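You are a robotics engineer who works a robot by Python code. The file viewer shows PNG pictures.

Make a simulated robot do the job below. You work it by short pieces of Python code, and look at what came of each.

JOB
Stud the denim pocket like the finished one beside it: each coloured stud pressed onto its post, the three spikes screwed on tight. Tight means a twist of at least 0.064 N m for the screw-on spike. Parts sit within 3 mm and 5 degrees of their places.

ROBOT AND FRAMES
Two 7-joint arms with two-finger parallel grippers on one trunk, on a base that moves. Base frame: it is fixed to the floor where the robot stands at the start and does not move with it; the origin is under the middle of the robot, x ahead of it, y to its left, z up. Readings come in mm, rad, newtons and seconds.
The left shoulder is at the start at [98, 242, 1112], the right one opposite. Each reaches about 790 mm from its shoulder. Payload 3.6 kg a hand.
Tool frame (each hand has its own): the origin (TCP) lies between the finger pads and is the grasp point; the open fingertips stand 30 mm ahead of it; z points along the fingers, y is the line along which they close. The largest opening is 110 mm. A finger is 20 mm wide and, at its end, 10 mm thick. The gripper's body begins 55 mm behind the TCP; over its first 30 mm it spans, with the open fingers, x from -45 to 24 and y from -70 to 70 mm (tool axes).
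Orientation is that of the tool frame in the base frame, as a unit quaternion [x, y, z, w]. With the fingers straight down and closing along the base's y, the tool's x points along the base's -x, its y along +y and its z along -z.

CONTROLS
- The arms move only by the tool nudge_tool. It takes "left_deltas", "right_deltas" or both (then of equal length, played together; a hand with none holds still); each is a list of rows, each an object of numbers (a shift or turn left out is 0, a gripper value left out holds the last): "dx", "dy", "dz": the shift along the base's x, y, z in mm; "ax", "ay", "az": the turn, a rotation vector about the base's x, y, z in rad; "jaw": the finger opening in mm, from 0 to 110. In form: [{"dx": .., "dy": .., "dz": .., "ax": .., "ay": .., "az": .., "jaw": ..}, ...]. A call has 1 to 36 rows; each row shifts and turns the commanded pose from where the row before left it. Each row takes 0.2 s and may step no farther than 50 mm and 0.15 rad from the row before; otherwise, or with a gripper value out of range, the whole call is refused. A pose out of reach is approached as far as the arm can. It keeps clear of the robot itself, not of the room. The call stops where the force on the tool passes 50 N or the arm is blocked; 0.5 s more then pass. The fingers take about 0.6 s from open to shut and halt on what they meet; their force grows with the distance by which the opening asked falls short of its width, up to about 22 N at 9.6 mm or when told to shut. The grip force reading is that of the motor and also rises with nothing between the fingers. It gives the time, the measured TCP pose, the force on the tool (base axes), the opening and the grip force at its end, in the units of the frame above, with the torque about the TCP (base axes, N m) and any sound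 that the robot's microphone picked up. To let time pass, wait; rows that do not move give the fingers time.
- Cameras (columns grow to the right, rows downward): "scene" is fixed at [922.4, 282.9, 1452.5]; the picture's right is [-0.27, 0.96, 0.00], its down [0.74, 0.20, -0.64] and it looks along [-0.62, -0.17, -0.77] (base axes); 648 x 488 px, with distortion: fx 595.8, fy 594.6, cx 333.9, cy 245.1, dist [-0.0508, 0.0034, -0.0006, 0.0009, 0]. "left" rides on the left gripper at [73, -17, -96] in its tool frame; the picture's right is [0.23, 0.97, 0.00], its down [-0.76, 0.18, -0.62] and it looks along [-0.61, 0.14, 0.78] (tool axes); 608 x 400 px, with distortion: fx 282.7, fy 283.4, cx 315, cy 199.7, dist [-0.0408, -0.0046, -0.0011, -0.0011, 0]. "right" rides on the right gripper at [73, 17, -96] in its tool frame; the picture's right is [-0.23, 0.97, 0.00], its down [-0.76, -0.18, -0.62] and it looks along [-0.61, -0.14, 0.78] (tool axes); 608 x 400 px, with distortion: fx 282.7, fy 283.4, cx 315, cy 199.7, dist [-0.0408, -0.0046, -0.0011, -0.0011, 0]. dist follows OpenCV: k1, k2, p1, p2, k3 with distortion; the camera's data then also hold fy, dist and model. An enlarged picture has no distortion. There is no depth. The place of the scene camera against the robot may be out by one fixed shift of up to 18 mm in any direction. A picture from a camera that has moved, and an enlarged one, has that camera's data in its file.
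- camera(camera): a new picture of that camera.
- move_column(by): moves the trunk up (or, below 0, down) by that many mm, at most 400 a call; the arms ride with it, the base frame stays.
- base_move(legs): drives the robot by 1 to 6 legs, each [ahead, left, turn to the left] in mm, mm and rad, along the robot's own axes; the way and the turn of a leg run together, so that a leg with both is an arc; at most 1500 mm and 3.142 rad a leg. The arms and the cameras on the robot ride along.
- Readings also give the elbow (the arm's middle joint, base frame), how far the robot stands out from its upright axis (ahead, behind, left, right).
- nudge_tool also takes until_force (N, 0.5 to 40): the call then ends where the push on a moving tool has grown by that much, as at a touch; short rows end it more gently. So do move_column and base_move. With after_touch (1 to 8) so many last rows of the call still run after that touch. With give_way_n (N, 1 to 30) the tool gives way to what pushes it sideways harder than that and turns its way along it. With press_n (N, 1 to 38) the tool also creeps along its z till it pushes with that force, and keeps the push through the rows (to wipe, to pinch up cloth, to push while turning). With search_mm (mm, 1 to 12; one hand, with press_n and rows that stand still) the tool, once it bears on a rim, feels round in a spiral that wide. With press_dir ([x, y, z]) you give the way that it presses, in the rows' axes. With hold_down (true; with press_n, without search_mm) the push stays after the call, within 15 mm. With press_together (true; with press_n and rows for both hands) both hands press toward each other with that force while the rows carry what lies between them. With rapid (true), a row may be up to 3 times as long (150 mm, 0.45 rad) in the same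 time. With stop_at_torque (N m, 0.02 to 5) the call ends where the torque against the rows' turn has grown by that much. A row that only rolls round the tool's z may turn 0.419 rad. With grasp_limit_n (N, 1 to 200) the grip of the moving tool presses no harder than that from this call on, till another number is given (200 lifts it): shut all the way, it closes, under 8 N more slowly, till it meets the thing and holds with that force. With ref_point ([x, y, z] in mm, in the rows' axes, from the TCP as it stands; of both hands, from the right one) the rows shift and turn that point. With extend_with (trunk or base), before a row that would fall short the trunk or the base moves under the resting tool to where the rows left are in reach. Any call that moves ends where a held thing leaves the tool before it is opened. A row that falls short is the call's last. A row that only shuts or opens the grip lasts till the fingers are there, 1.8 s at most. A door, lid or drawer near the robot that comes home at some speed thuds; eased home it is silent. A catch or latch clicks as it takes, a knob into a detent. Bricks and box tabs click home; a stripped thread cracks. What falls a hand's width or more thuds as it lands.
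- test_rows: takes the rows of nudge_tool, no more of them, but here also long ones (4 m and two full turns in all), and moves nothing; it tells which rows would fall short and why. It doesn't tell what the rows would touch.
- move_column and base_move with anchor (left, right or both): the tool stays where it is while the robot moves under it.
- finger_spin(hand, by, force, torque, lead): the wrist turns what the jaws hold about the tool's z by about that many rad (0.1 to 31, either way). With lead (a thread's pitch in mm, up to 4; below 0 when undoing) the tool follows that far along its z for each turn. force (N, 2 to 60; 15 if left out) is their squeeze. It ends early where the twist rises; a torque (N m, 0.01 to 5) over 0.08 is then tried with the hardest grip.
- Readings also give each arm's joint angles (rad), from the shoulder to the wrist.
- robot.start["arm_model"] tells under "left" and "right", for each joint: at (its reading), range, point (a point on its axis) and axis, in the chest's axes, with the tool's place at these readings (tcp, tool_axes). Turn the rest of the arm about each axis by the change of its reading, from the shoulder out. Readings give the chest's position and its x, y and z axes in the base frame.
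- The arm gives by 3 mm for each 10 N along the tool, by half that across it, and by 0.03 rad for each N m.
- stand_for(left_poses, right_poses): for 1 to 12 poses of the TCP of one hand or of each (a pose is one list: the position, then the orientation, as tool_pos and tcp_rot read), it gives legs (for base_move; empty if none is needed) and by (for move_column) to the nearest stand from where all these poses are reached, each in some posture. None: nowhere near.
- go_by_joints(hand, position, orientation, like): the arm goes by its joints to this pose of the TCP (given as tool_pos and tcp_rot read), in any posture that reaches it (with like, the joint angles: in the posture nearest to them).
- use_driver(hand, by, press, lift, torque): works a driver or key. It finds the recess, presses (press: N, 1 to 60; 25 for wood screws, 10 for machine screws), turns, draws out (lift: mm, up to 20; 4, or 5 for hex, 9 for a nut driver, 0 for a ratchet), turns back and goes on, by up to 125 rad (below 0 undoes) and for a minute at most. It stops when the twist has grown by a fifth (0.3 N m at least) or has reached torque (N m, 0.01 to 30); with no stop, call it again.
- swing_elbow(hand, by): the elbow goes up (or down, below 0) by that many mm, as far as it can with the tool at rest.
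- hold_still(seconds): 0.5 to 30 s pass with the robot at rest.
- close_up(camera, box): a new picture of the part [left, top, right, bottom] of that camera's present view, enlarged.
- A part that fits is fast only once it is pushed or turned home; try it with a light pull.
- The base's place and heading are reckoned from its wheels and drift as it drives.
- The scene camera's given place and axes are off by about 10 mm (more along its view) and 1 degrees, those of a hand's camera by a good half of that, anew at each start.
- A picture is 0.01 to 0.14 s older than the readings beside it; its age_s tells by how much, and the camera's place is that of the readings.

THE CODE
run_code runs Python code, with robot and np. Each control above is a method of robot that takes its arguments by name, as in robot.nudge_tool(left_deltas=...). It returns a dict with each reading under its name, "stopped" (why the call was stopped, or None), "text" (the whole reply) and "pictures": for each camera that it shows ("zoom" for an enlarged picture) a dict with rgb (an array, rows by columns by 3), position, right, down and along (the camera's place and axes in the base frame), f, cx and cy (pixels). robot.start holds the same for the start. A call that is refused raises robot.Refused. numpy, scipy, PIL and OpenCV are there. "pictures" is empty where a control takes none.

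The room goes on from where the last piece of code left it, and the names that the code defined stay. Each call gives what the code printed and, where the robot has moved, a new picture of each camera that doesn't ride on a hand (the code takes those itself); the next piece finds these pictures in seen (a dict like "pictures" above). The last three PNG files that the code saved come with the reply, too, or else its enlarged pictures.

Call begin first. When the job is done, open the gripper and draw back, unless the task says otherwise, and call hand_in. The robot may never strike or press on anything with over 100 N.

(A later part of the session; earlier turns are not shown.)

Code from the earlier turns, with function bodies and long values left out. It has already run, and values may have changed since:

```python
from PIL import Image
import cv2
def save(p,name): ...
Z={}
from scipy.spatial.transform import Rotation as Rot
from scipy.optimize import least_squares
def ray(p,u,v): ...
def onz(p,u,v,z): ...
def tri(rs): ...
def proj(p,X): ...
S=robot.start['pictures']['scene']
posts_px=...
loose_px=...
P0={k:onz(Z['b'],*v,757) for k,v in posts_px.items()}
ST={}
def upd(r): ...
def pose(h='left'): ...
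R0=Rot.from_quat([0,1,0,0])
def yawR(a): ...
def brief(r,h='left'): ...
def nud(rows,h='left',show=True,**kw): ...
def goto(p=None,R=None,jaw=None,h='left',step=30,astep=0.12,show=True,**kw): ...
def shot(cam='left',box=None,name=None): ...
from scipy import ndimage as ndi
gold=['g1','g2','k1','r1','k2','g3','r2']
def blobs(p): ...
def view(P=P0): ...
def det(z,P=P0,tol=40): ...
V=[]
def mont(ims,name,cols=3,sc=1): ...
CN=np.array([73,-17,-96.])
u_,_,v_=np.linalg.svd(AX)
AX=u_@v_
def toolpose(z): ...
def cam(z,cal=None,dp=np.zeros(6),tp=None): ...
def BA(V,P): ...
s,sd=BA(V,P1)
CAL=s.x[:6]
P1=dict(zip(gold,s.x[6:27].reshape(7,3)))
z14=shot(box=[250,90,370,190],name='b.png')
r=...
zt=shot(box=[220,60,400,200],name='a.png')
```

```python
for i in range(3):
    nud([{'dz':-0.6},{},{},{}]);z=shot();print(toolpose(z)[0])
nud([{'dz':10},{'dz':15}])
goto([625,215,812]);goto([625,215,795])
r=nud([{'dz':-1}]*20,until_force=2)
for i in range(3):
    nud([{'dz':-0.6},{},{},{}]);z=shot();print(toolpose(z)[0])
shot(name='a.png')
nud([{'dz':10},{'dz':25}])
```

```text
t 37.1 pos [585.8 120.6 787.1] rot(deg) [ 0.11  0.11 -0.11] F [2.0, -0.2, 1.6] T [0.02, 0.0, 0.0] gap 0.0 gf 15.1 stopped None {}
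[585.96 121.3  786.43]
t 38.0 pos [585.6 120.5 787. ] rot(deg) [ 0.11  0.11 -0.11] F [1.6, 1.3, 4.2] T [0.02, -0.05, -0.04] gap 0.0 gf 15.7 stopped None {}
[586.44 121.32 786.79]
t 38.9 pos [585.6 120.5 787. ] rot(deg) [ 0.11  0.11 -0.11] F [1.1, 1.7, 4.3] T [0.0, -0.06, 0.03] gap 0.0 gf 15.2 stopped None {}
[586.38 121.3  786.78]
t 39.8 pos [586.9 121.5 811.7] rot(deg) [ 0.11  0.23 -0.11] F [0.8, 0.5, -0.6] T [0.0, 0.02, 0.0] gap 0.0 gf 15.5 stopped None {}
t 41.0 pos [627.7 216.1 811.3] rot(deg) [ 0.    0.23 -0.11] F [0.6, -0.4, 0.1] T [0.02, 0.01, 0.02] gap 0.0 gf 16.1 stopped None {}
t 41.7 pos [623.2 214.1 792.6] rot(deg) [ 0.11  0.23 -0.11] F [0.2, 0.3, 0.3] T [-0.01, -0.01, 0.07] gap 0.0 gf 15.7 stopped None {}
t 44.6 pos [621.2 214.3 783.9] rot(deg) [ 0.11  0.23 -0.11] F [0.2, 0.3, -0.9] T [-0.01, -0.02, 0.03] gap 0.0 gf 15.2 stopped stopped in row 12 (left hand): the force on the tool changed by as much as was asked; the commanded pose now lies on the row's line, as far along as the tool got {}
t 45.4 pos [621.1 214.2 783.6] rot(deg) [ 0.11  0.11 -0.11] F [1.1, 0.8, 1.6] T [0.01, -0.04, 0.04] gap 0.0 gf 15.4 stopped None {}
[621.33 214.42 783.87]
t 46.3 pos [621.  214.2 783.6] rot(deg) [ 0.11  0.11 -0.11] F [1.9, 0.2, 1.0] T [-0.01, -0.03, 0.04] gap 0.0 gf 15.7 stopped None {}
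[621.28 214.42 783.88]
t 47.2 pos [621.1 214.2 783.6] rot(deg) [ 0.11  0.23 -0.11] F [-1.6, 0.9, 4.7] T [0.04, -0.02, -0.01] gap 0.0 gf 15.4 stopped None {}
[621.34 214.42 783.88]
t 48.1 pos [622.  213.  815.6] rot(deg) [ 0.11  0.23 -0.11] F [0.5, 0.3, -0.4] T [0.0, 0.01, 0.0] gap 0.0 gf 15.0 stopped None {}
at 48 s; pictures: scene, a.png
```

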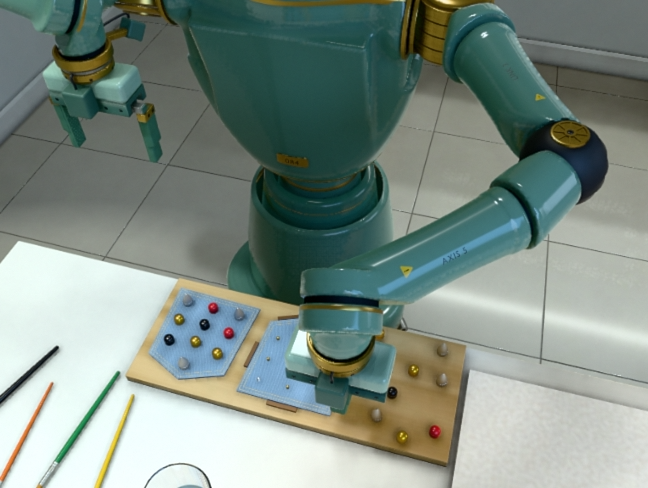

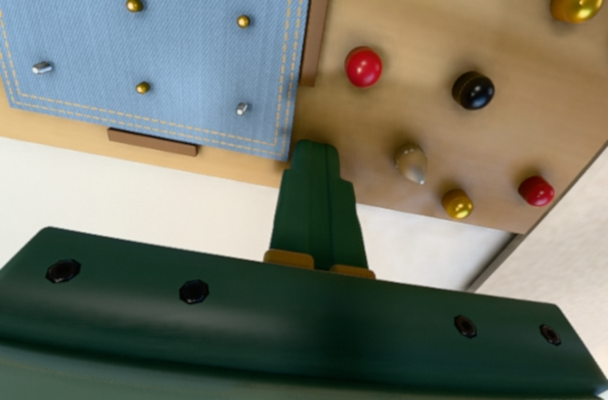

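```python
ZD=756.8;ZB=753.9
def BA(V,P):
    n=len(V)
    def res(x):
        cal=x[:6];X=dict(zip(gold,x[6:27].reshape(7,3)));o=[cal[:3]/5,cal[3:]/0.01]
        for i,z in enumerate(V):
            dp=x[27+6*i:33+6*i];c=cam(z,cal,dp);o+=[dp[:3]/0.7,dp[3:]/0.002]
            for k,u in z['det'].items():o.append((proj(c,X[k])-u)/0.5)
        zs=x[6:27].reshape(7,3)[:,2];o.append((zs-(ZD+2.3))/0.1)
        return np.concatenate(o)
    x0=np.r_[CAL,np.ravel([P[k] for k in gold]),np.zeros(6*n)]
    s=least_squares(res,x0,loss='soft_l1',x_scale='jac');sd=np.sqrt(np.diag(np.linalg.inv(s.jac.T@s.jac)))
    return s,sd
s,sd=BA(V,P1);CAL=s.x[:6];P1=dict(zip(gold,s.x[6:27].reshape(7,3)))
print(CAL*[1,1,1,1000,1000,1000],P1)
# finger tip check
c=cam(z14);t,Rm,_=toolpose(z14)
for u in [(268,194),(402,224)]:
    o,d=ray(c,*u);o=Rm.inv().apply(o-t);d=Rm.inv().apply(d);print('tip corner',o+d*(30-o[2])/d[2])
goto([590,265,835],R0,jaw=110);nud([{}]*2)
W=[]
W.append(shot(name='a.png'))
z=shot(box=[150,0,480,217],name='b.png');W.append(z)
```

```text
[-4.61  1.41  2.89  3.78 15.21 -6.08] {'g1': array([535.59, 103.03, 759.1 ]), 'g2': array([543.58, 139.4 , 759.1 ]), 'k1': array([535.39, 175.69, 759.12]), 'r1': array([569.89, 101.12, 759.09]), 'k2': array([572.86, 139.47, 759.07]), 'g3': array([569.72, 177.83, 759.12]), 'r2': array([602.13, 139.55, 759.1 ])}
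tip corner [ 9.79 -8.3  30.  ]
tip corner [ 9.75  8.36 30.  ]
t 49.1 pos [590.7 265.2 836.3] rot(deg) [ 0.23 -0.34 -0.11] F [0.6, -1.0, 0.9] T [0.02, -0.03, 0.02] gap 109.8 gf 0.0 stopped None {}
t 49.6 pos [591.1 265.5 836.6] rot(deg) [ 0.23 -0.23 -0.11] F [0.0, -0.3, 0.5] T [0.02, 0.04, 0.0] gap 109.8 gf 0.1 stopped None {}
at 50 s; pictures: scene, a.png, b.png
```

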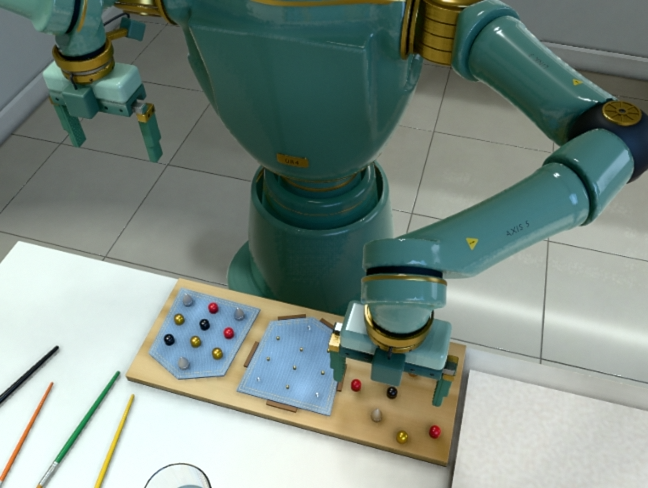

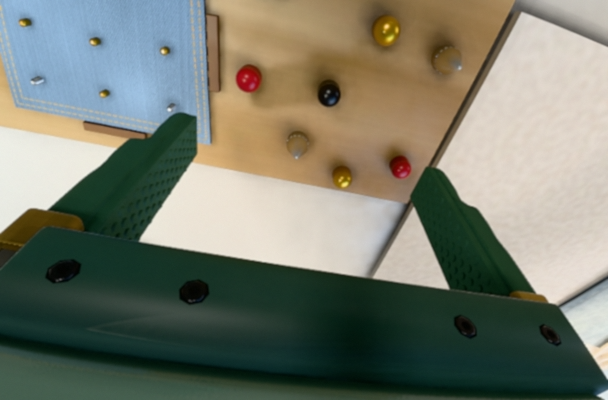

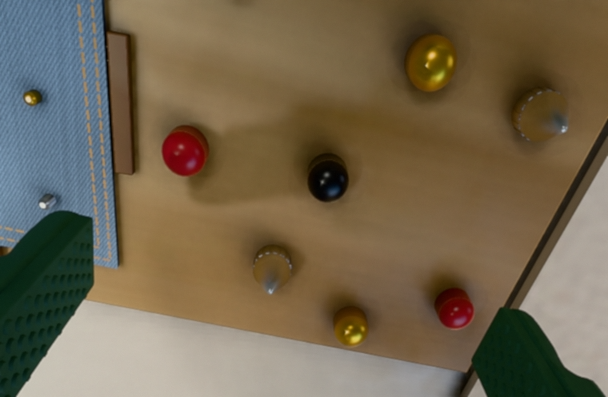

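```python
def scam(z,x=None):
    x=SC if x is None else x
    c={k:z[k] for k in ['f','cx','cy','fy','dist'] if k in z};Q=Rot.from_rotvec(x[3:])
    c.update(position=np.array(z['position'])+x[:3],right=Q.apply(z['right']),down=Q.apply(z['down']),along=Q.apply(z['along']));return c
B=blobs(Z['b']);ds={k:B[np.linalg.norm(B[:,:2]-posts_px[k],axis=1).argmin(),:2] for k in gold}
s=least_squares(lambda x:np.r_[np.concatenate([(proj(scam(Z['b'],x),P1[k])-ds[k])/0.5 for k in gold]),x[:3]/10,x[3:]/0.017],np.zeros(6));SC=s.x;print(SC,s.fun)
L1={k:onz(scam(Z['c']),*v,ZB+6) for k,v in loose_px.items()}
for k,u in dict(R1=(184,151),K2=(328,177),G2=(431,63),G3=(350,327),R2=(454,308),S3=(272,268),S2=(540,115)).items():print(k,L1[k],onz(cam(W[1]),*u,ZB+6))
for k,u in dict(Sa=(387,79),Sb=(166,308),Sc=(424,375)).items():P1[k]=onz(scam(Z['b']),*u,ZD+2.3);print(k,P1[k])
goto([600,240,815],R0)
f=shot();c=cam(f)
def zoomat(X,name=None,w=100,camn='left',f=None):
    if camn=='scene':u=proj(scam(S),X);h=w*488/648
    else:
        f=shot(camn) if f is None else f;u=proj(cam(f),X);h=w*400/608
    return shot(camn,[u[0]-w/2,u[1]-h/2,u[0]+w/2,u[1]+h/2],name)
zs=zoomat(L1['S3'],'a.png');zr=zoomat(L1['R1'],'b.png')
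zc=zoomat([545,0,760],'c.png',100,'scene')
```

```text
[ -63.62  548.39 -667.63   -1.19   -0.04    0.06] [ -55.34   95.12  -25.17   50.48   51.65  -96.33   21.64  -66.35   65.03 -138.27  -40.04  109.1   -18.35   46.11   -6.36   54.84  -66.76  -70.06
   -2.29    3.39]
R1 [820.88 743.48 759.9 ] [574.6  223.45 759.9 ]
K2 [827.33 760.92 759.9 ] [571.78 270.92 759.9 ]
G2 [825.96 766.64 759.9 ] [533.15 291.74 759.9 ]
G3 [835.1  768.09 759.9 ] [627.54 295.36 759.9 ]
R2 [836.37 776.52 759.9 ] [609.37 332.92 759.9 ]
S3 [830.   757.56 759.9 ] [608.9  259.26 759.9 ]
S2 [830.39 775.64 759.9 ] [538.31 330.08 759.9 ]
Sa [781.07 675.31 759.1 ]
Sb [775.59 604.19 759.1 ]
Sc [814.13 715.01 759.1 ]
t 50.4 pos [598.7 240.1 815.5] rot(deg) [-0.11 -0.11 -0.11] F [-0.6, 0.0, 0.3] T [-0.03, 0.02, -0.01] gap 109.8 gf 0.0 stopped None {}
Traceback (most recent call last):
  File "code13", line 18, in <module>
    zs=zoomat(L1['S3'],'a.png');zr=zoomat(L1['R1'],'b.png')
  File "code13", line 17, in zoomat
    return shot(camn,[u[0]-w/2,u[1]-h/2,u[0]+w/2,u[1]+h/2],name)
  File "code6", line 7, in shot
    else:p=robot.close_up(camera=cam,box=[float(b) for b in box])['pictures']['zoom']
           ~~~~~~~~~~~~~~^^^^^^^^^^^^^^^^^^^^^^^^^^^^^^^^^^^^^^^^
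Refused: 673.7281528233855 is not a number from 0 to 608
at 50 s; pictures: scene
```

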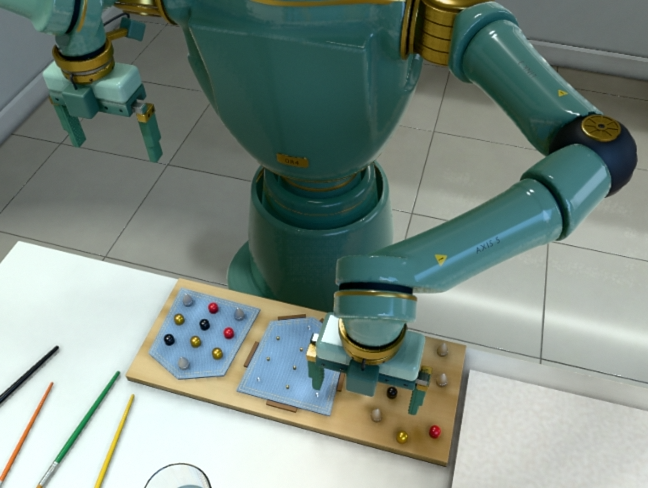

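```python
print(B)
ds={'g1':(250.5,125.5),'g2':(352.5,175),'k1':(472,181),'r1':(208,217.5),'k2':(323.5,256),'g3':(447,278.5),'r2':(293,341.5)}
s=least_squares(lambda x:np.r_[np.concatenate([(proj(scam(Z['b'],x),P1[k])-ds[k])/0.5 for k in gold]),x[:3]/10,x[3:]/0.017],np.zeros(6));SC=s.x;print(SC,s.fun)
L1={k:onz(scam(Z['c']),*v,ZB+6) for k,v in loose_px.items()}
for k,u in dict(R1=(184,151),K2=(328,177),G2=(431,63),G3=(350,327),R2=(454,308),S3=(272,268),S2=(540,115)).items():print(k,L1[k],onz(cam(W[1]),*u,ZB+6))
for k,u in dict(Sa=(387,79),Sb=(166,308),Sc=(424,375)).items():P1[k]=onz(scam(Z['b']),*u,ZD+2.3);print(k,P1[k])
def zoomat(X,name=None,w=100,camn='left',f=None):
    if camn=='scene':u=proj(scam(S),X);h=w*488/648;Wd,Ht=648,488
    else:
        f=shot(camn) if f is None else f;u=proj(cam(f),X);h=w*400/608;Wd,Ht=608,400
    u=np.clip(u,[w/2+.01,h/2+.01],[Wd-w/2-.01,Ht-h/2-.01])
    return shot(camn,[u[0]-w/2,u[1]-h/2,u[0]+w/2,u[1]+h/2],name)
zs=zoomat(L1['S3'],'a.png');zr=zoomat(L1['R1'],'b.png')
zc=zoomat([545,0,760],'c.png',100,'scene')
```

```text
[[ 88.25  14.6  329.  ]
 [  3.41 197.2  118.  ]]
[ 7.56  7.24 20.16  0.    0.    0.01] [-0.01  0.44  0.22 -0.15 -0.19 -0.39 -0.33 -0.62 -0.14  0.66  0.55  0.17 -0.11 -0.12  0.76  0.72  2.02  0.29  0.29  0.3 ]
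R1 [574.58 224.45 759.9 ] [574.6  223.45 759.9 ]
K2 [572.26 271.69 759.9 ] [571.78 270.92 759.9 ]
G2 [533.05 292.7  759.9 ] [533.15 291.74 759.9 ]
G3 [627.73 296.58 759.9 ] [627.54 295.36 759.9 ]
R2 [610.09 334.67 759.9 ] [609.37 332.92 759.9 ]
S3 [610.71 260.46 759.9 ] [608.9  259.26 759.9 ]
S2 [539.52 331.84 759.9 ] [538.31 330.08 759.9 ]
Sa [507.3  139.25 759.1 ]
Sb [602.25  99.39 759.1 ]
Sc [601.77 180.06 759.1 ]
at 50 s; pictures: a.png, b.png, c.png
```

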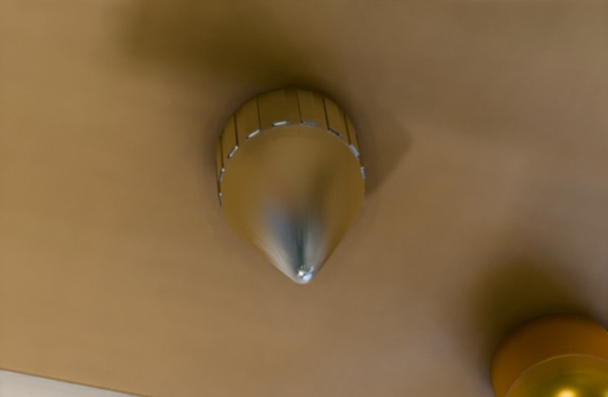

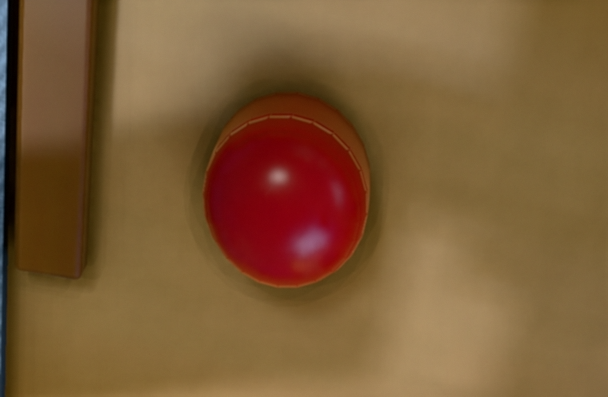

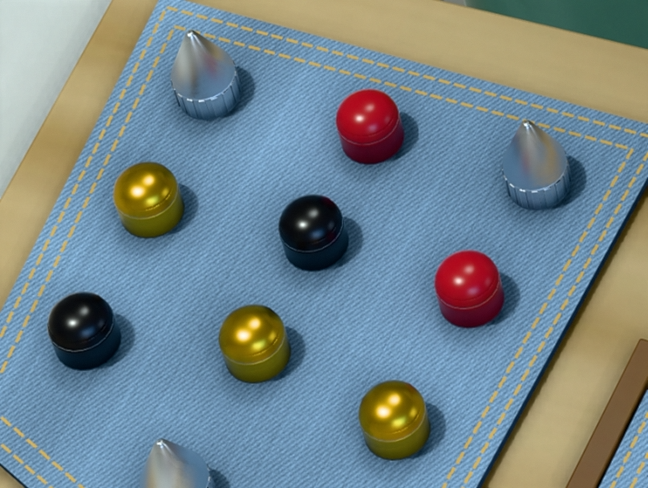

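```python
def fitc(z,bot,rim,X0):
    c=cam(z)
    def res(x):
        return [np.linalg.norm(onz(c,*u,ZB)[:2]-x[:2])-x[2] for u in bot]+[np.linalg.norm(onz(c,*u,ZB+x[3])[:2]-x[:2])-x[2] for u in rim]
    s=least_squares(res,[X0[0],X0[1],7,6]);print(s.x,s.fun);return s.x
xr=fitc(zr,[(285,93),(245,106),(325,103),(355,132),(222,135)],[(280,116),(248,122),(229,133),(315,123),(348,147),(363,171),(213,158),(205,200),(368,200)],L1['R1'])
xs=fitc(zs,[(290,87),(256,95),(325,97),(350,120),(229,120)],[(280,124),(253,134),(233,151),(312,124),(335,133),(354,151),(363,173),(221,176)],L1['S3'])
print(tri([ray(cam(zs),304,277),(np.r_[xs[:2],0],np.array([0,0,1.]))]))
def model(kind,r=7,hc=6,hd=5):
    a=np.linspace(0,2*np.pi,60,endpoint=False);pts=[]
    prof=[(r,0),(r,hc)]+([(r*np.cos(t),hc+hd*np.sin(t)) for t in np.linspace(0,np.pi/2,12)] if kind=='stud' else [(0.6,hc+hd)])
    for rr,h in prof:pts.append(np.c_[rr*np.cos(a),rr*np.sin(a),np.full(60,h)])
    return np.vstack(pts)
def projn(c,X):
    X=np.array(X,float)-c['position'];w=X@c['along'];return np.c_[c['cx']+c['f']*(X@c['right'])/w,c['cy']+c['f']*(X@c['down'])/w]
for hd in [3,4,5,6,7]:
    print(hd,projn(cam(zr),model('stud',xr[2],xr[3],hd)+np.r_[xr[:2],ZB])[:,1].max())
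```

```text
[574.73 222.94   6.99   7.08] [ 0.04  0.06 -0.   -0.09 -0.07 -0.1   0.03  0.15 -0.09  0.01  0.1  -0.02 -0.05  0.02]
[608.92 258.72   7.09   7.29] [ 0.07  0.06 -0.08  0.03 -0.13 -0.03  0.    0.05 -0.01 -0.   -0.01  0.01  0.03]
(array([608.91, 258.72, 777.58]), [np.float64(0.0022775285942073214), np.float64(0.002277528594137736)])
3 284.11076408627855
4 284.661561092091
5 285.5028670762284
6 286.6029819816789
7 287.7064662390102
at 50 s; pictures: none, as the robot has not moved
```

```python
from scipy.spatial import ConvexHull
MOD={'stud':model('stud',7,7,6.5),'spike':model('spike',7.05,7.2,16.6)}
def outline(c,X,kind,Rm=None):
    M=MOD[kind] if Rm is None else Rm.apply(MOD[kind])
    uv=projn(c,M+X);h=uv[ConvexHull(uv).vertices];h=np.vstack([h,h[:1]])
    s=np.r_[0,np.cumsum(np.linalg.norm(np.diff(h,axis=0),axis=1))];t=np.linspace(0,s[-1],160,endpoint=False)
    p=np.c_[np.interp(t,s,h[:,0]),np.interp(t,s,h[:,1])];d=np.roll(p,-1,0)-np.roll(p,1,0);d/=np.linalg.norm(d,axis=1)[:,None]
    return p,np.c_[d[:,1],-d[:,0]]
def fitpart(z,X0,kind='stud',rng=4,c=None,Rm=None,draw=None,cap=25):
    c=cam(z) if c is None else c
    a=cv2.GaussianBlur(np.sqrt(z['rgb'].astype(np.float32))*16,(0,0),1.0)
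    X=np.array(X0,float)
    def score(p,n):
        f=lambda q:cv2.remap(a,q[...,0].astype(np.float32),q[...,1].astype(np.float32),cv2.INTER_LINEAR,borderMode=cv2.BORDER_REPLICATE)
        g=np.linalg.norm(f(p+1.5*n)-f(p-1.5*n),axis=-1);return (cap*np.tanh(g/cap)).mean(-1)
    for r_,st in [(rng,0.15),(0.4,0.04)]:
        p,n=outline(c,X,kind,Rm);g=np.arange(-r_,r_+1e-6,st);D=np.array([(i,j,0) for i in g for j in g])
        ctr=X+[0,0,5];sh=projn(c,ctr+D)-projn(c,ctr[None])
        sc=score(p[None]+sh[:,None],n[None]);X=X+D[sc.argmax()]
    p,n=outline(c,X,kind,Rm)
    im=z['rgb'].copy()
    for q in p[::3]:cv2.circle(im,(int(round(q[0])),int(round(q[1]))),1,(0,255,0),-1)
    if draw:Image.fromarray(im).save(draw)
    z['ov']=im
    return X,sc.max()
print(fitpart(zr,np.r_[L1['R1'][:2],ZB]),fitpart(zs,np.r_[L1['S3'][:2],ZB],'spike'))
def rel(d,jaw=None,w=(0,0,0),step=25,still=1,show=False,**kw):
    d=np.array(d,float);w=np.array(w,float);n=int(max(1,np.ceil(np.linalg.norm(d)/step),np.ceil(np.linalg.norm(w)/0.12)))
    row=dict(zip(['dx','dy','dz','ax','ay','az'],[float(x) for x in np.r_[d,w]/n]))
    if jaw is not None:row['jaw']=float(jaw)
    return nud([dict(row) for i in range(n)]+[{}]*still,show=show,**kw)
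def seepart(X,kind='stud',rng=4):
    z=zoomat(np.r_[X[:2],ZB+6]);Y,sc=fitpart(z,np.r_[X[:2],ZB],kind,rng);t=toolpose(z)[0];tip=t+toolpose(z)[1].apply([0,0,30])
    print('part',Y,'score %.1f'%sc,'tcp',t,'part-tip',Y-tip);return Y,tip,z
goto([574.7,223,806],R0,jaw=28);nud([{}]*2,show=False)
Y,tip,z=seepart(L1['R1']);mont([zr['ov'],zs['ov'],z['ov']],'a.png')
```

```text
(array([574.56, 222.85, 753.9 ]), np.float32(21.248014)) (array([609.21, 258.96, 753.9 ]), np.float32(15.213002))
t 51.4 pos [575.7 224.1 805. ] rot(deg) [-0.11  0.    0.11] F [0.3, 0.5, 0.4] T [0.05, -0.03, 0.0] gap 28.2 gf 0.1 stopped None {}
part [575.19 223.07 753.9 ] score 22.0 tcp [575.69 224.25 804.41] part-tip [ -0.48  -1.1  -20.51]
at 52 s; pictures: scene, a.png
```

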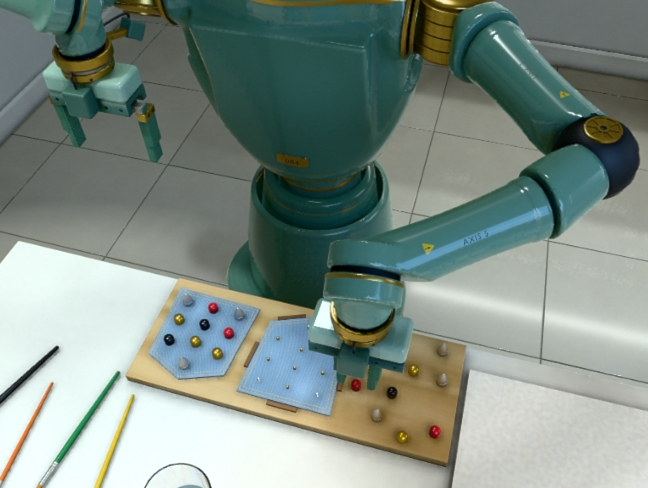

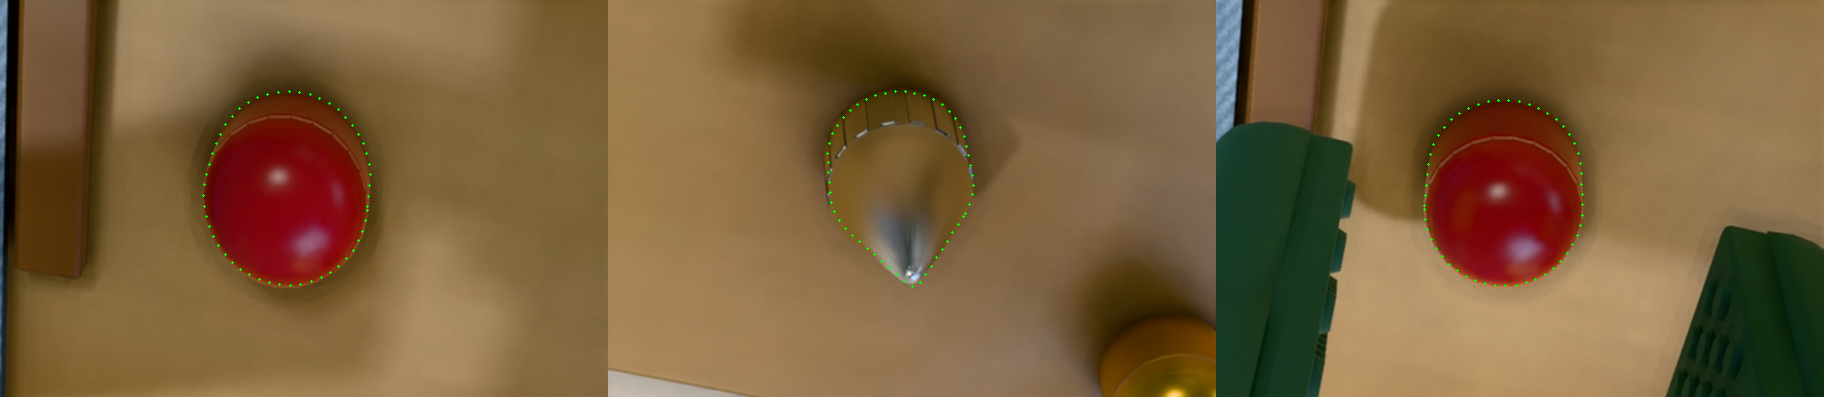

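```python
c=cam(zr)
for u in [(83,275),(88,100),(18,268),(97,5)]:print(onz(c,*u,ZB+3),onz(c,*u,ZB))
rel([-0.5,-1.1,-10],jaw=19,show=True)
Y,tip,z=seepart(Y);Image.fromarray(z['ov']).save('a.png')
```

```text
[586.57 206.2  756.9 ] [587.69 205.84 753.9 ]
[571.65 204.99 756.9 ] [572.48 204.59 753.9 ]
[587.31 200.43 756.9 ] [588.44 199.95 753.9 ]
[564.16 204.89 756.9 ] [564.84 204.49 753.9 ]
t 52.4 pos [574.6 222.5 794.9] rot(deg) [-0.23  0.11  0.11] F [0.0, 0.9, -0.7] T [0.0, 0.01, -0.01] gap 19.1 gf 0.0 stopped None {}
part [574.75 223.27 753.9 ] score 21.9 tcp [574.43 222.98 795.41] part-tip [  0.38   0.38 -11.51]
at 52 s; pictures: scene, a.png
```

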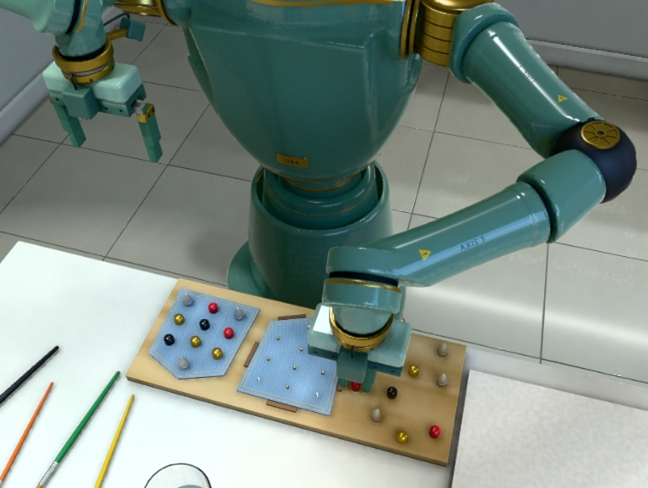

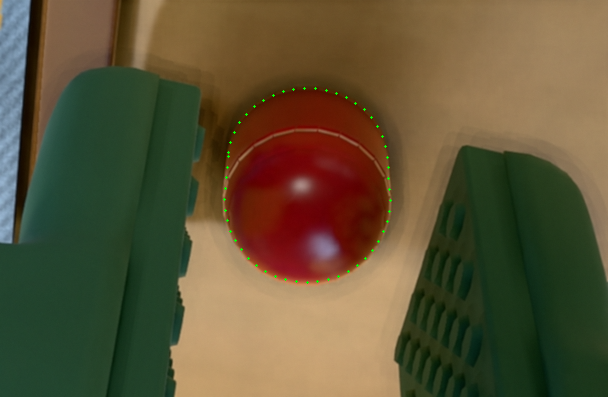

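```python
rel([0,0,15],jaw=22)
rel([0,0,0],w=[0,0,np.pi/2],show=True,still=2)
Y,tip,z1=seepart(Y)
d=Y-tip;rel([d[0],d[1],d[2]+11],show=True)
Y,tip,z2=seepart(Y);mont([z1['ov'],z2['ov']],'a.png',2)
```

```text
t 56.3 pos [573.7 222.2 810.6] rot(deg) [ 0.    0.13 89.84] F [-0.3, 0.4, -0.2] T [0.02, 0.03, 0.01] gap 22.2 gf 0.0 stopped None {}
part [574.61 223.06 753.9 ] score 22.2 tcp [573.87 222.12 809.81] part-tip [  0.86   0.96 -25.91]
t 57.2 pos [575.8 223.7 795.3] rot(deg) [ 0.    0.13 89.84] F [0.1, 0.1, 0.1] T [0.02, 0.0, -0.02] gap 22.2 gf 0.0 stopped None {}
part [574.96 224.2  753.9 ] score 22.2 tcp [575.05 224.32 795.84] part-tip [  0.02  -0.13 -11.94]
at 57 s; pictures: scene, a.png
```

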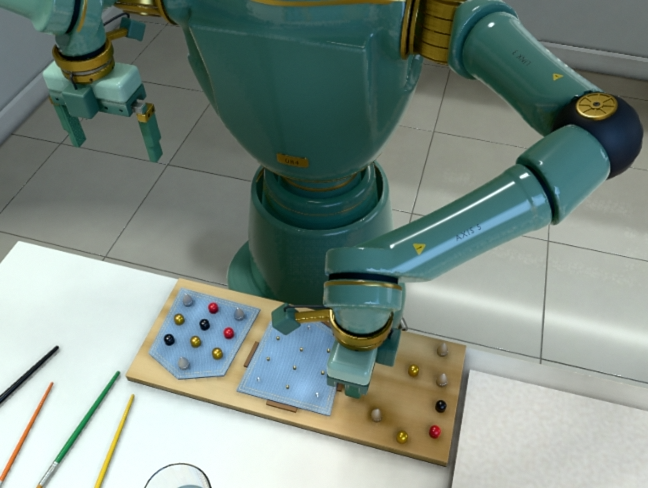

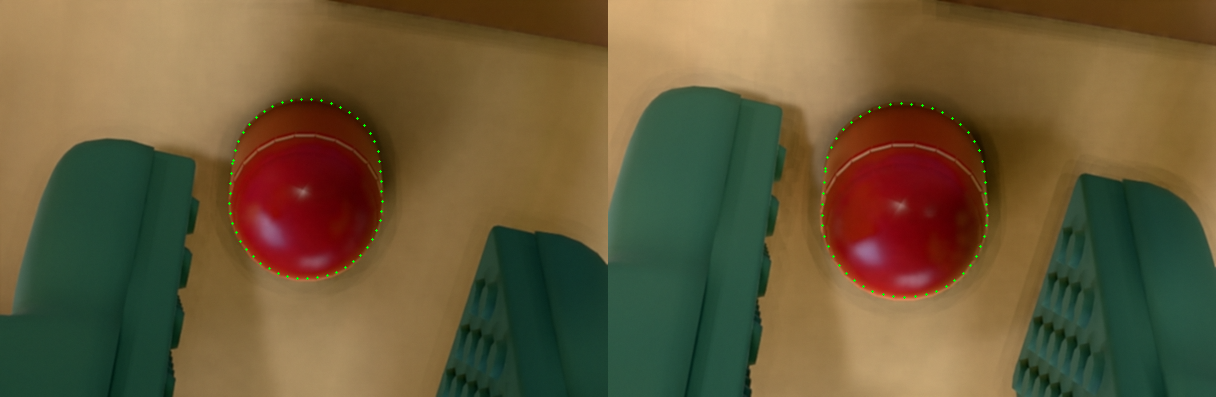

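```python
za=shot('scene',[335,320,500,450],'a.png')
zb=shot('scene',[395,370,490,441],'b.png')
shot(name='c.png');print(ST['text'])
```

```text
time_s: 57.2
left_tool_pos: [575.8, 223.7, 795.3]
left_tcp_rot: [-0.706, 0.708, 0.0, -0.001]
left_wrist_force: [0.1, 0.1, 0.1]
left_torque: [0.02, 0.0, -0.02]
left_finger_gap: 22.2
left_finger_force: 0.0
left_joint angles: [2.049, 0.714, -1.951, 1.665, 2.124, -1.534, 2.932]
left_elbow: [386.3, 425.4, 1062.9]
right_tool_pos: [399.6, -169.9, 950.9]
right_tcp_rot: [0.0, 1.0, 0.0, -0.001]
right_wrist_force: [-0.1, -0.3, 0.3]
right_torque: [-0.01, -0.01, -0.01]
right_finger_gap: 109.9
right_finger_force: 0.1
right_joint angles: [2.429, 0.826, -1.752, 2.304, -1.716, 1.812, -2.279]
right_elbow: [334.6, -448.3, 1150.0]
left joints allow a turn about the tool's z of: [6.283, -0.349]
trunk travel left (down, up): [-152.0, 611.0]
robot x, y, heading: [0.8, -1.6, -0.0]
stands out: [631.0, 270.0, 501.0, 518.0]
chest position: [111.9, 0.6, 1038.9]
chest axes: [[0.9507, 0.0, -0.3101], [0.0, 1.0, 0.0], [0.3101, 0.0, 0.9507]]
at 57 s; pictures: a.png, b.png, c.png
```

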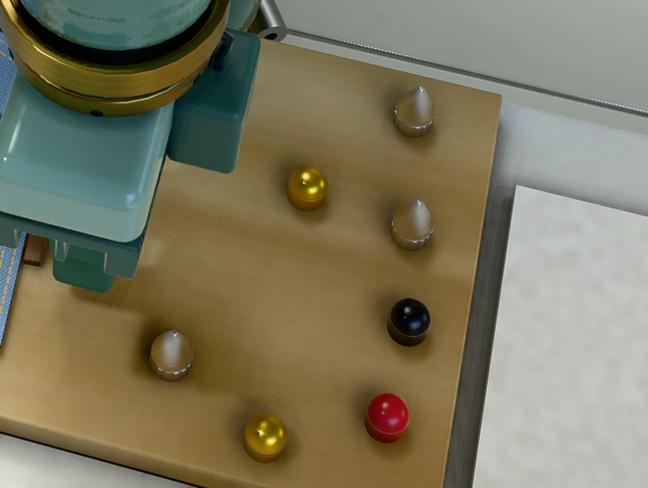

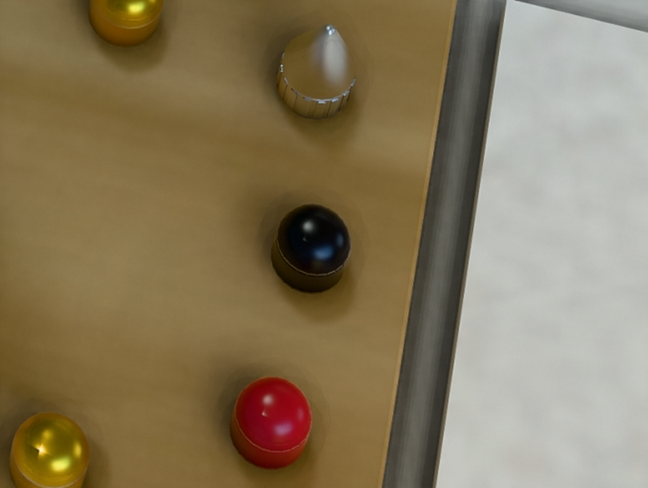

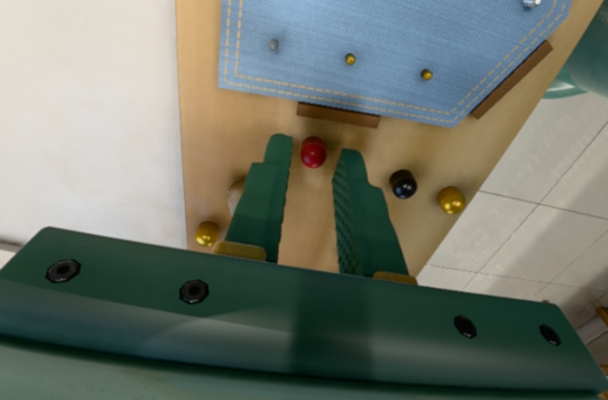

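```python
L1['K2']=onz(scam(za),409,321,ZB+6);print(L1['K2'])
rel([0,0,-7],still=0)
r=nud([{'dz':-1}]*10,until_force=2)
rel([0,0,1.6],show=True)
Y,tip,z1=seepart(Y)
Image.fromarray(z1['ov']).save('a.png')
```

```text
[574.03 336.31 759.9 ]
t 59.7 pos [573.2 222.3 783.8] rot(deg) [ 0.    0.13 89.84] F [-0.9, -0.3, -0.7] T [0.05, -0.02, -0.02] gap 22.2 gf 0.1 stopped stopped in row 8 (left hand): the force on the tool changed by as much as was asked; the commanded pose now lies on the row's line, as far along as the tool got {}
t 60.2 pos [574.1 222.8 784.9] rot(deg) [ 0.    0.13 89.84] F [0.4, 0.4, 0.2] T [-0.03, 0.02, 0.03] gap 22.2 gf 0.1 stopped None {}
part [574.64 223.69 753.9 ] score 21.9 tcp [574.74 223.27 785.23] part-tip [ 0.    0.42 -1.33]
at 60 s; pictures: scene, a.png
```

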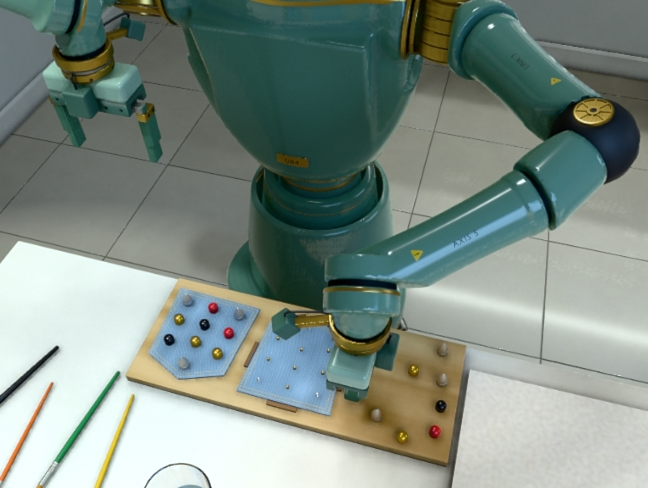

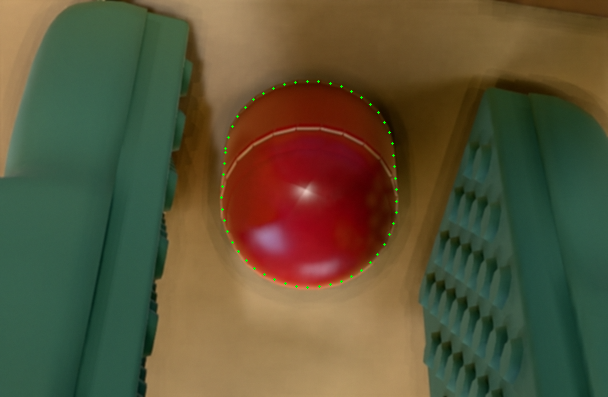

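```python
HB=1.6
def inhand(kind='stud',hb=None):
    hb=HB if hb is None else hb
    z=shot(box=[265,112,365,178]);tp=(np.zeros(3),R0);c=cam(z,tp=tp)
    X,sc=fitpart(z,[0,0,-30-hb],kind,2.5,c=c)
    print('in hand (yaw 0 axes)',X,'score %.1f'%sc,'gap',ST['left_finger_gap']);return X,z
nud([{'jaw':0}]);nud([{}]*2)
H,z1=inhand()
rel([0,0,10],step=5);rel([0,0,25],show=True)
H,z2=inhand();mont([z1['ov'],z2['ov']],'a.png',2)
```

```text
t 60.8 pos [573.7 222.5 785.2] rot(deg) [ 0.13  0.13 90.49] F [-0.1, -0.7, 0.4] T [0.0, 0.0, 0.01] gap 12.7 gf 22.0 stopped None {}
t 61.3 pos [573.7 222.5 785.3] rot(deg) [-0.    0.13 90.49] F [0.0, 0.1, -0.5] T [0.01, -0.01, -0.02] gap 12.7 gf 22.0 stopped None {}
in hand (yaw 0 axes) [  0.89   0.29 -31.6 ] score 14.7 gap 12.7
t 62.9 pos [574.6 223.7 819.2] rot(deg) [-0.    0.13 90.49] F [1.5, -0.9, -0.4] T [0.0, 0.0, 0.0] gap 12.7 gf 22.0 stopped None {}
in hand (yaw 0 axes) [  0.87   0.16 -31.6 ] score 14.8 gap 12.7
at 63 s; pictures: scene, a.png
```

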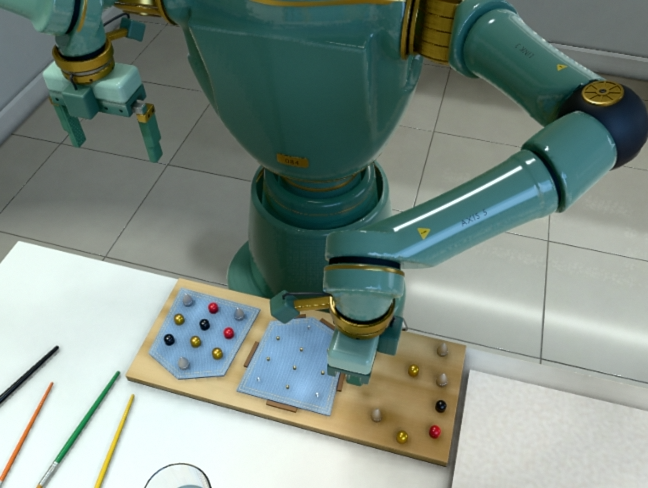

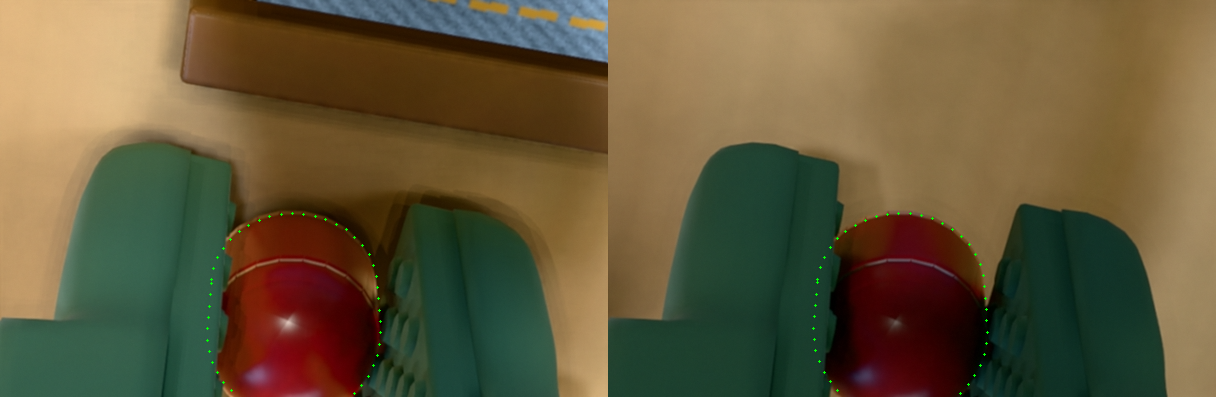

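```python
def inhand(kind='stud',hb=None):
    hb=HB if hb is None else hb
    z=shot(box=[265,122,365,188]);tp=(np.zeros(3),R0);c=cam(z,tp=tp)
    X,sc=fitpart(z,[0,0,-30-hb],kind,2.5,c=c)
    print('in hand (yaw 0 axes)',X,'score %.1f'%sc,'gap',ST['left_finger_gap']);return X,z
free=list(gold)
def locate(target,H,verbose=True):
    f=shot();obs=[];ims=[]
    for k in free:
        u=proj(cam(f),P1[k])
        if not(20<u[0]<588 and 8<u[1]<225):continue
        z=zoomat(P1[k],f=f);u=proj(cam(z),P1[k])
        a=z['rgb'].astype(float);s=(a[...,0]+a[...,1])/2-a[...,2]
        m=ndi.binary_opening(ndi.binary_fill_holes(ndi.binary_closing((s>-3)&(a[...,0]>a[...,1]*0.9),iterations=2)),iterations=3)
        l,n=ndi.label(m);best=None
        ex=projn(cam(z),model('stud',1.9,3,1.5)+np.r_[P1[k][:2],ZD]);A=ConvexHull(ex).volume
        for i in range(1,n+1):
            yy,xx=np.nonzero(l==i);d=np.hypot(xx.mean()-u[0],yy.mean()-u[1])
            if 0.8*A<len(yy)<1.3*A and d<50 and(best is None or d<best[0]):best=(d,np.array([xx.mean(),yy.mean()]),len(yy)/A)
        if best is not None:obs.append((k,z,best[1],best[2]))
    def res(dp):
        return np.concatenate([dp[:3]/0.7,dp[3:]/0.002]+[(proj(cam(z,dp=dp),P1[k])-u)/1.2 for k,z,u,_ in obs])
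    s=least_squares(res,np.zeros(6),loss='soft_l1');dp=s.x
    t,Rm,_=toolpose(f);t=t+dp[:3];Rm=Rot.from_rotvec(dp[3:])*Rm
    B=t+Rm.apply(R0.inv().apply(H));e=np.r_[P1[target][:2],ZD]-B
    if verbose:print('used',[(k,round(a,2)) for k,_,_,a in obs],'rms %.2f'%np.sqrt(np.mean(s.fun[6:]**2) if obs else 0),'dp',dp[:3],'err',e)
    return e
goto([569.9-H[0],101.1,815],R0);nud([{}]*2,show=False)
e=locate('r1',H);rel([e[0],e[1],e[2]+10]);e=locate('r1',H)
H,z2=inhand();zz=shot(box=[220,60,420,192]);zsx=zoomat(P1['r1'],None,100,'scene');mont([z2['ov'],zz['rgb'],zsx['rgb']],'a.png',3)
```

```text
t 66.2 pos [569.2 100.2 815.7] rot(deg) [ 0.    0.   -0.34] F [0.4, 0.9, 0.7] T [0.0, -0.01, -0.03] gap 12.7 gf 22.2 stopped None {}
used [('g1', 1.03), ('g2', 1.09), ('k1', 1.13), ('r1', 1.12), ('k2', 1.13), ('g3', 1.14)] rms 0.49 dp [ 0.16 -0.14 -0.09] err [ -0.78   0.51 -26.61]
used [('g1', 1.07), ('g2', 1.13), ('k1', 1.15), ('k2', 1.15), ('g3', 1.16)] rms 0.19 dp [ 0.1   0.25 -0.36] err [ 0.63 -0.3  -9.74]
in hand (yaw 0 axes) [  0.89   0.17 -31.6 ] score 18.9 gap 12.7
at 67 s; pictures: scene, a.png
```

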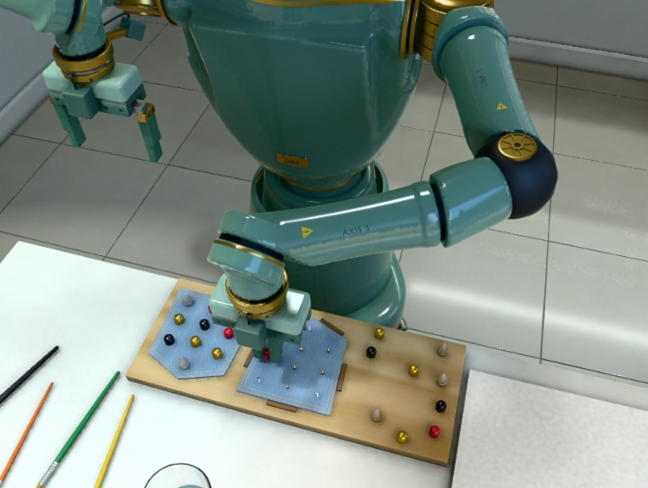

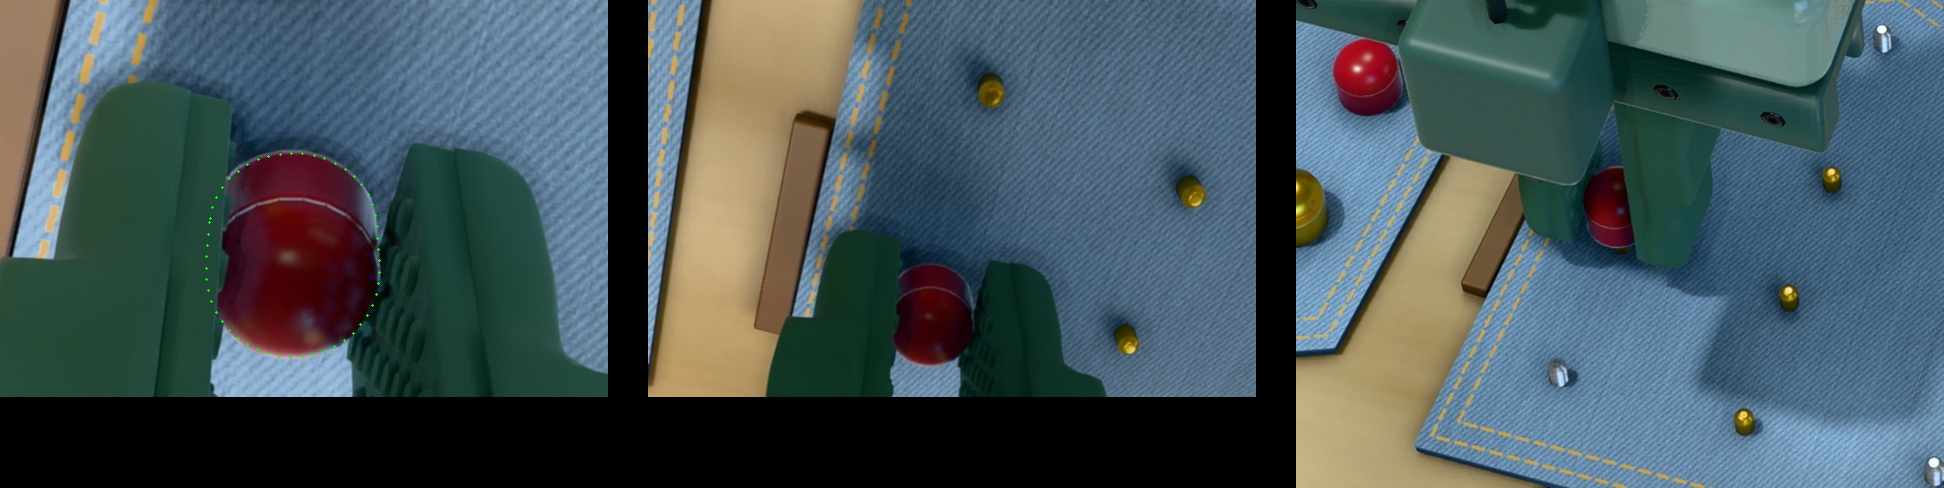

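```python
rel([e[0],e[1],e[2]+6.5],still=2);e=locate('r1',H)
if np.hypot(*e[:2])>0.3:rel([e[0],e[1],0],still=2);e=locate('r1',H)
r=nud([{'dz':-0.5}]*18,until_force=3);e=locate('r1',H)
for i in range(3):
    r=nud([{'dz':-0.8},{},{},{}]);e=locate('r1',H)
H2,z2=inhand();zz=shot(box=[220,60,420,192]);zsx=zoomat(P1['r1'],None,100,'scene');mont([z2['ov'],zz['rgb'],zsx['rgb']],'a.png',3)
```

```text
used [('g1', 1.06), ('g2', 1.12), ('k1', 1.15), ('k2', 1.15), ('g3', 1.17)] rms 0.26 dp [-0.11  0.13 -0.56] err [-0.73 -0.56 -5.99]
used [('g1', 1.08), ('g2', 1.13), ('k1', 1.15), ('k2', 1.16), ('g3', 1.17)] rms 0.28 dp [ 0.63 -0.44 -0.15] err [ 0.61  1.15 -6.4 ]
t 72.5 pos [569.2 100.7 788.4] rot(deg) [ 0.11  0.   -0.23] F [1.0, 1.4, -2.3] T [0.1, -0.02, 0.03] gap 12.7 gf 22.1 stopped stopped in row 16 (left hand): the force on the tool changed by as much as was asked; the commanded pose now lies on the row's line, as far along as the tool got {'heard': 'snap'}
used [('g1', 1.07), ('g2', 1.12), ('k1', 1.15), ('k2', 1.15), ('g3', 1.17)] rms 0.31 dp [-0.    0.04  0.15] err [-0.4  -0.13  0.48]
t 73.4 pos [569.3 100.6 788.4] rot(deg) [ 0.11  0.   -0.23] F [0.9, 3.4, 0.8] T [0.08, -0.04, 0.01] gap 12.7 gf 22.1 stopped None {}
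used [('g1', 1.07), ('g2', 1.12), ('k1', 1.15), ('k2', 1.15), ('g3', 1.17)] rms 0.32 dp [-0.03  0.05  0.16] err [-0.41 -0.11  0.49]
t 74.3 pos [569.2 100.7 788.3] rot(deg) [ 0.11 -0.11 -0.23] F [1.6, 1.0, 2.3] T [0.05, -0.03, 0.05] gap 12.7 gf 22.0 stopped None {}
used [('g1', 1.07), ('g2', 1.11), ('k1', 1.14), ('k2', 1.15), ('g3', 1.16)] rms 0.38 dp [0.04 0.03 0.22] err [-0.41 -0.13  0.51]
t 75.2 pos [569.2 100.7 788.3] rot(deg) [ 0.11 -0.11 -0.23] F [1.7, 0.3, 1.6] T [0.07, 0.0, 0.03] gap 12.7 gf 22.0 stopped None {}
used [('g1', 1.07), ('g2', 1.12), ('k1', 1.14), ('k2', 1.15), ('g3', 1.16)] rms 0.31 dp [0.03 0.04 0.23] err [-0.41 -0.12  0.5 ]
in hand (yaw 0 axes) [  0.76   0.24 -31.6 ] score 19.3 gap 12.7
at 75 s; pictures: scene, a.png
```

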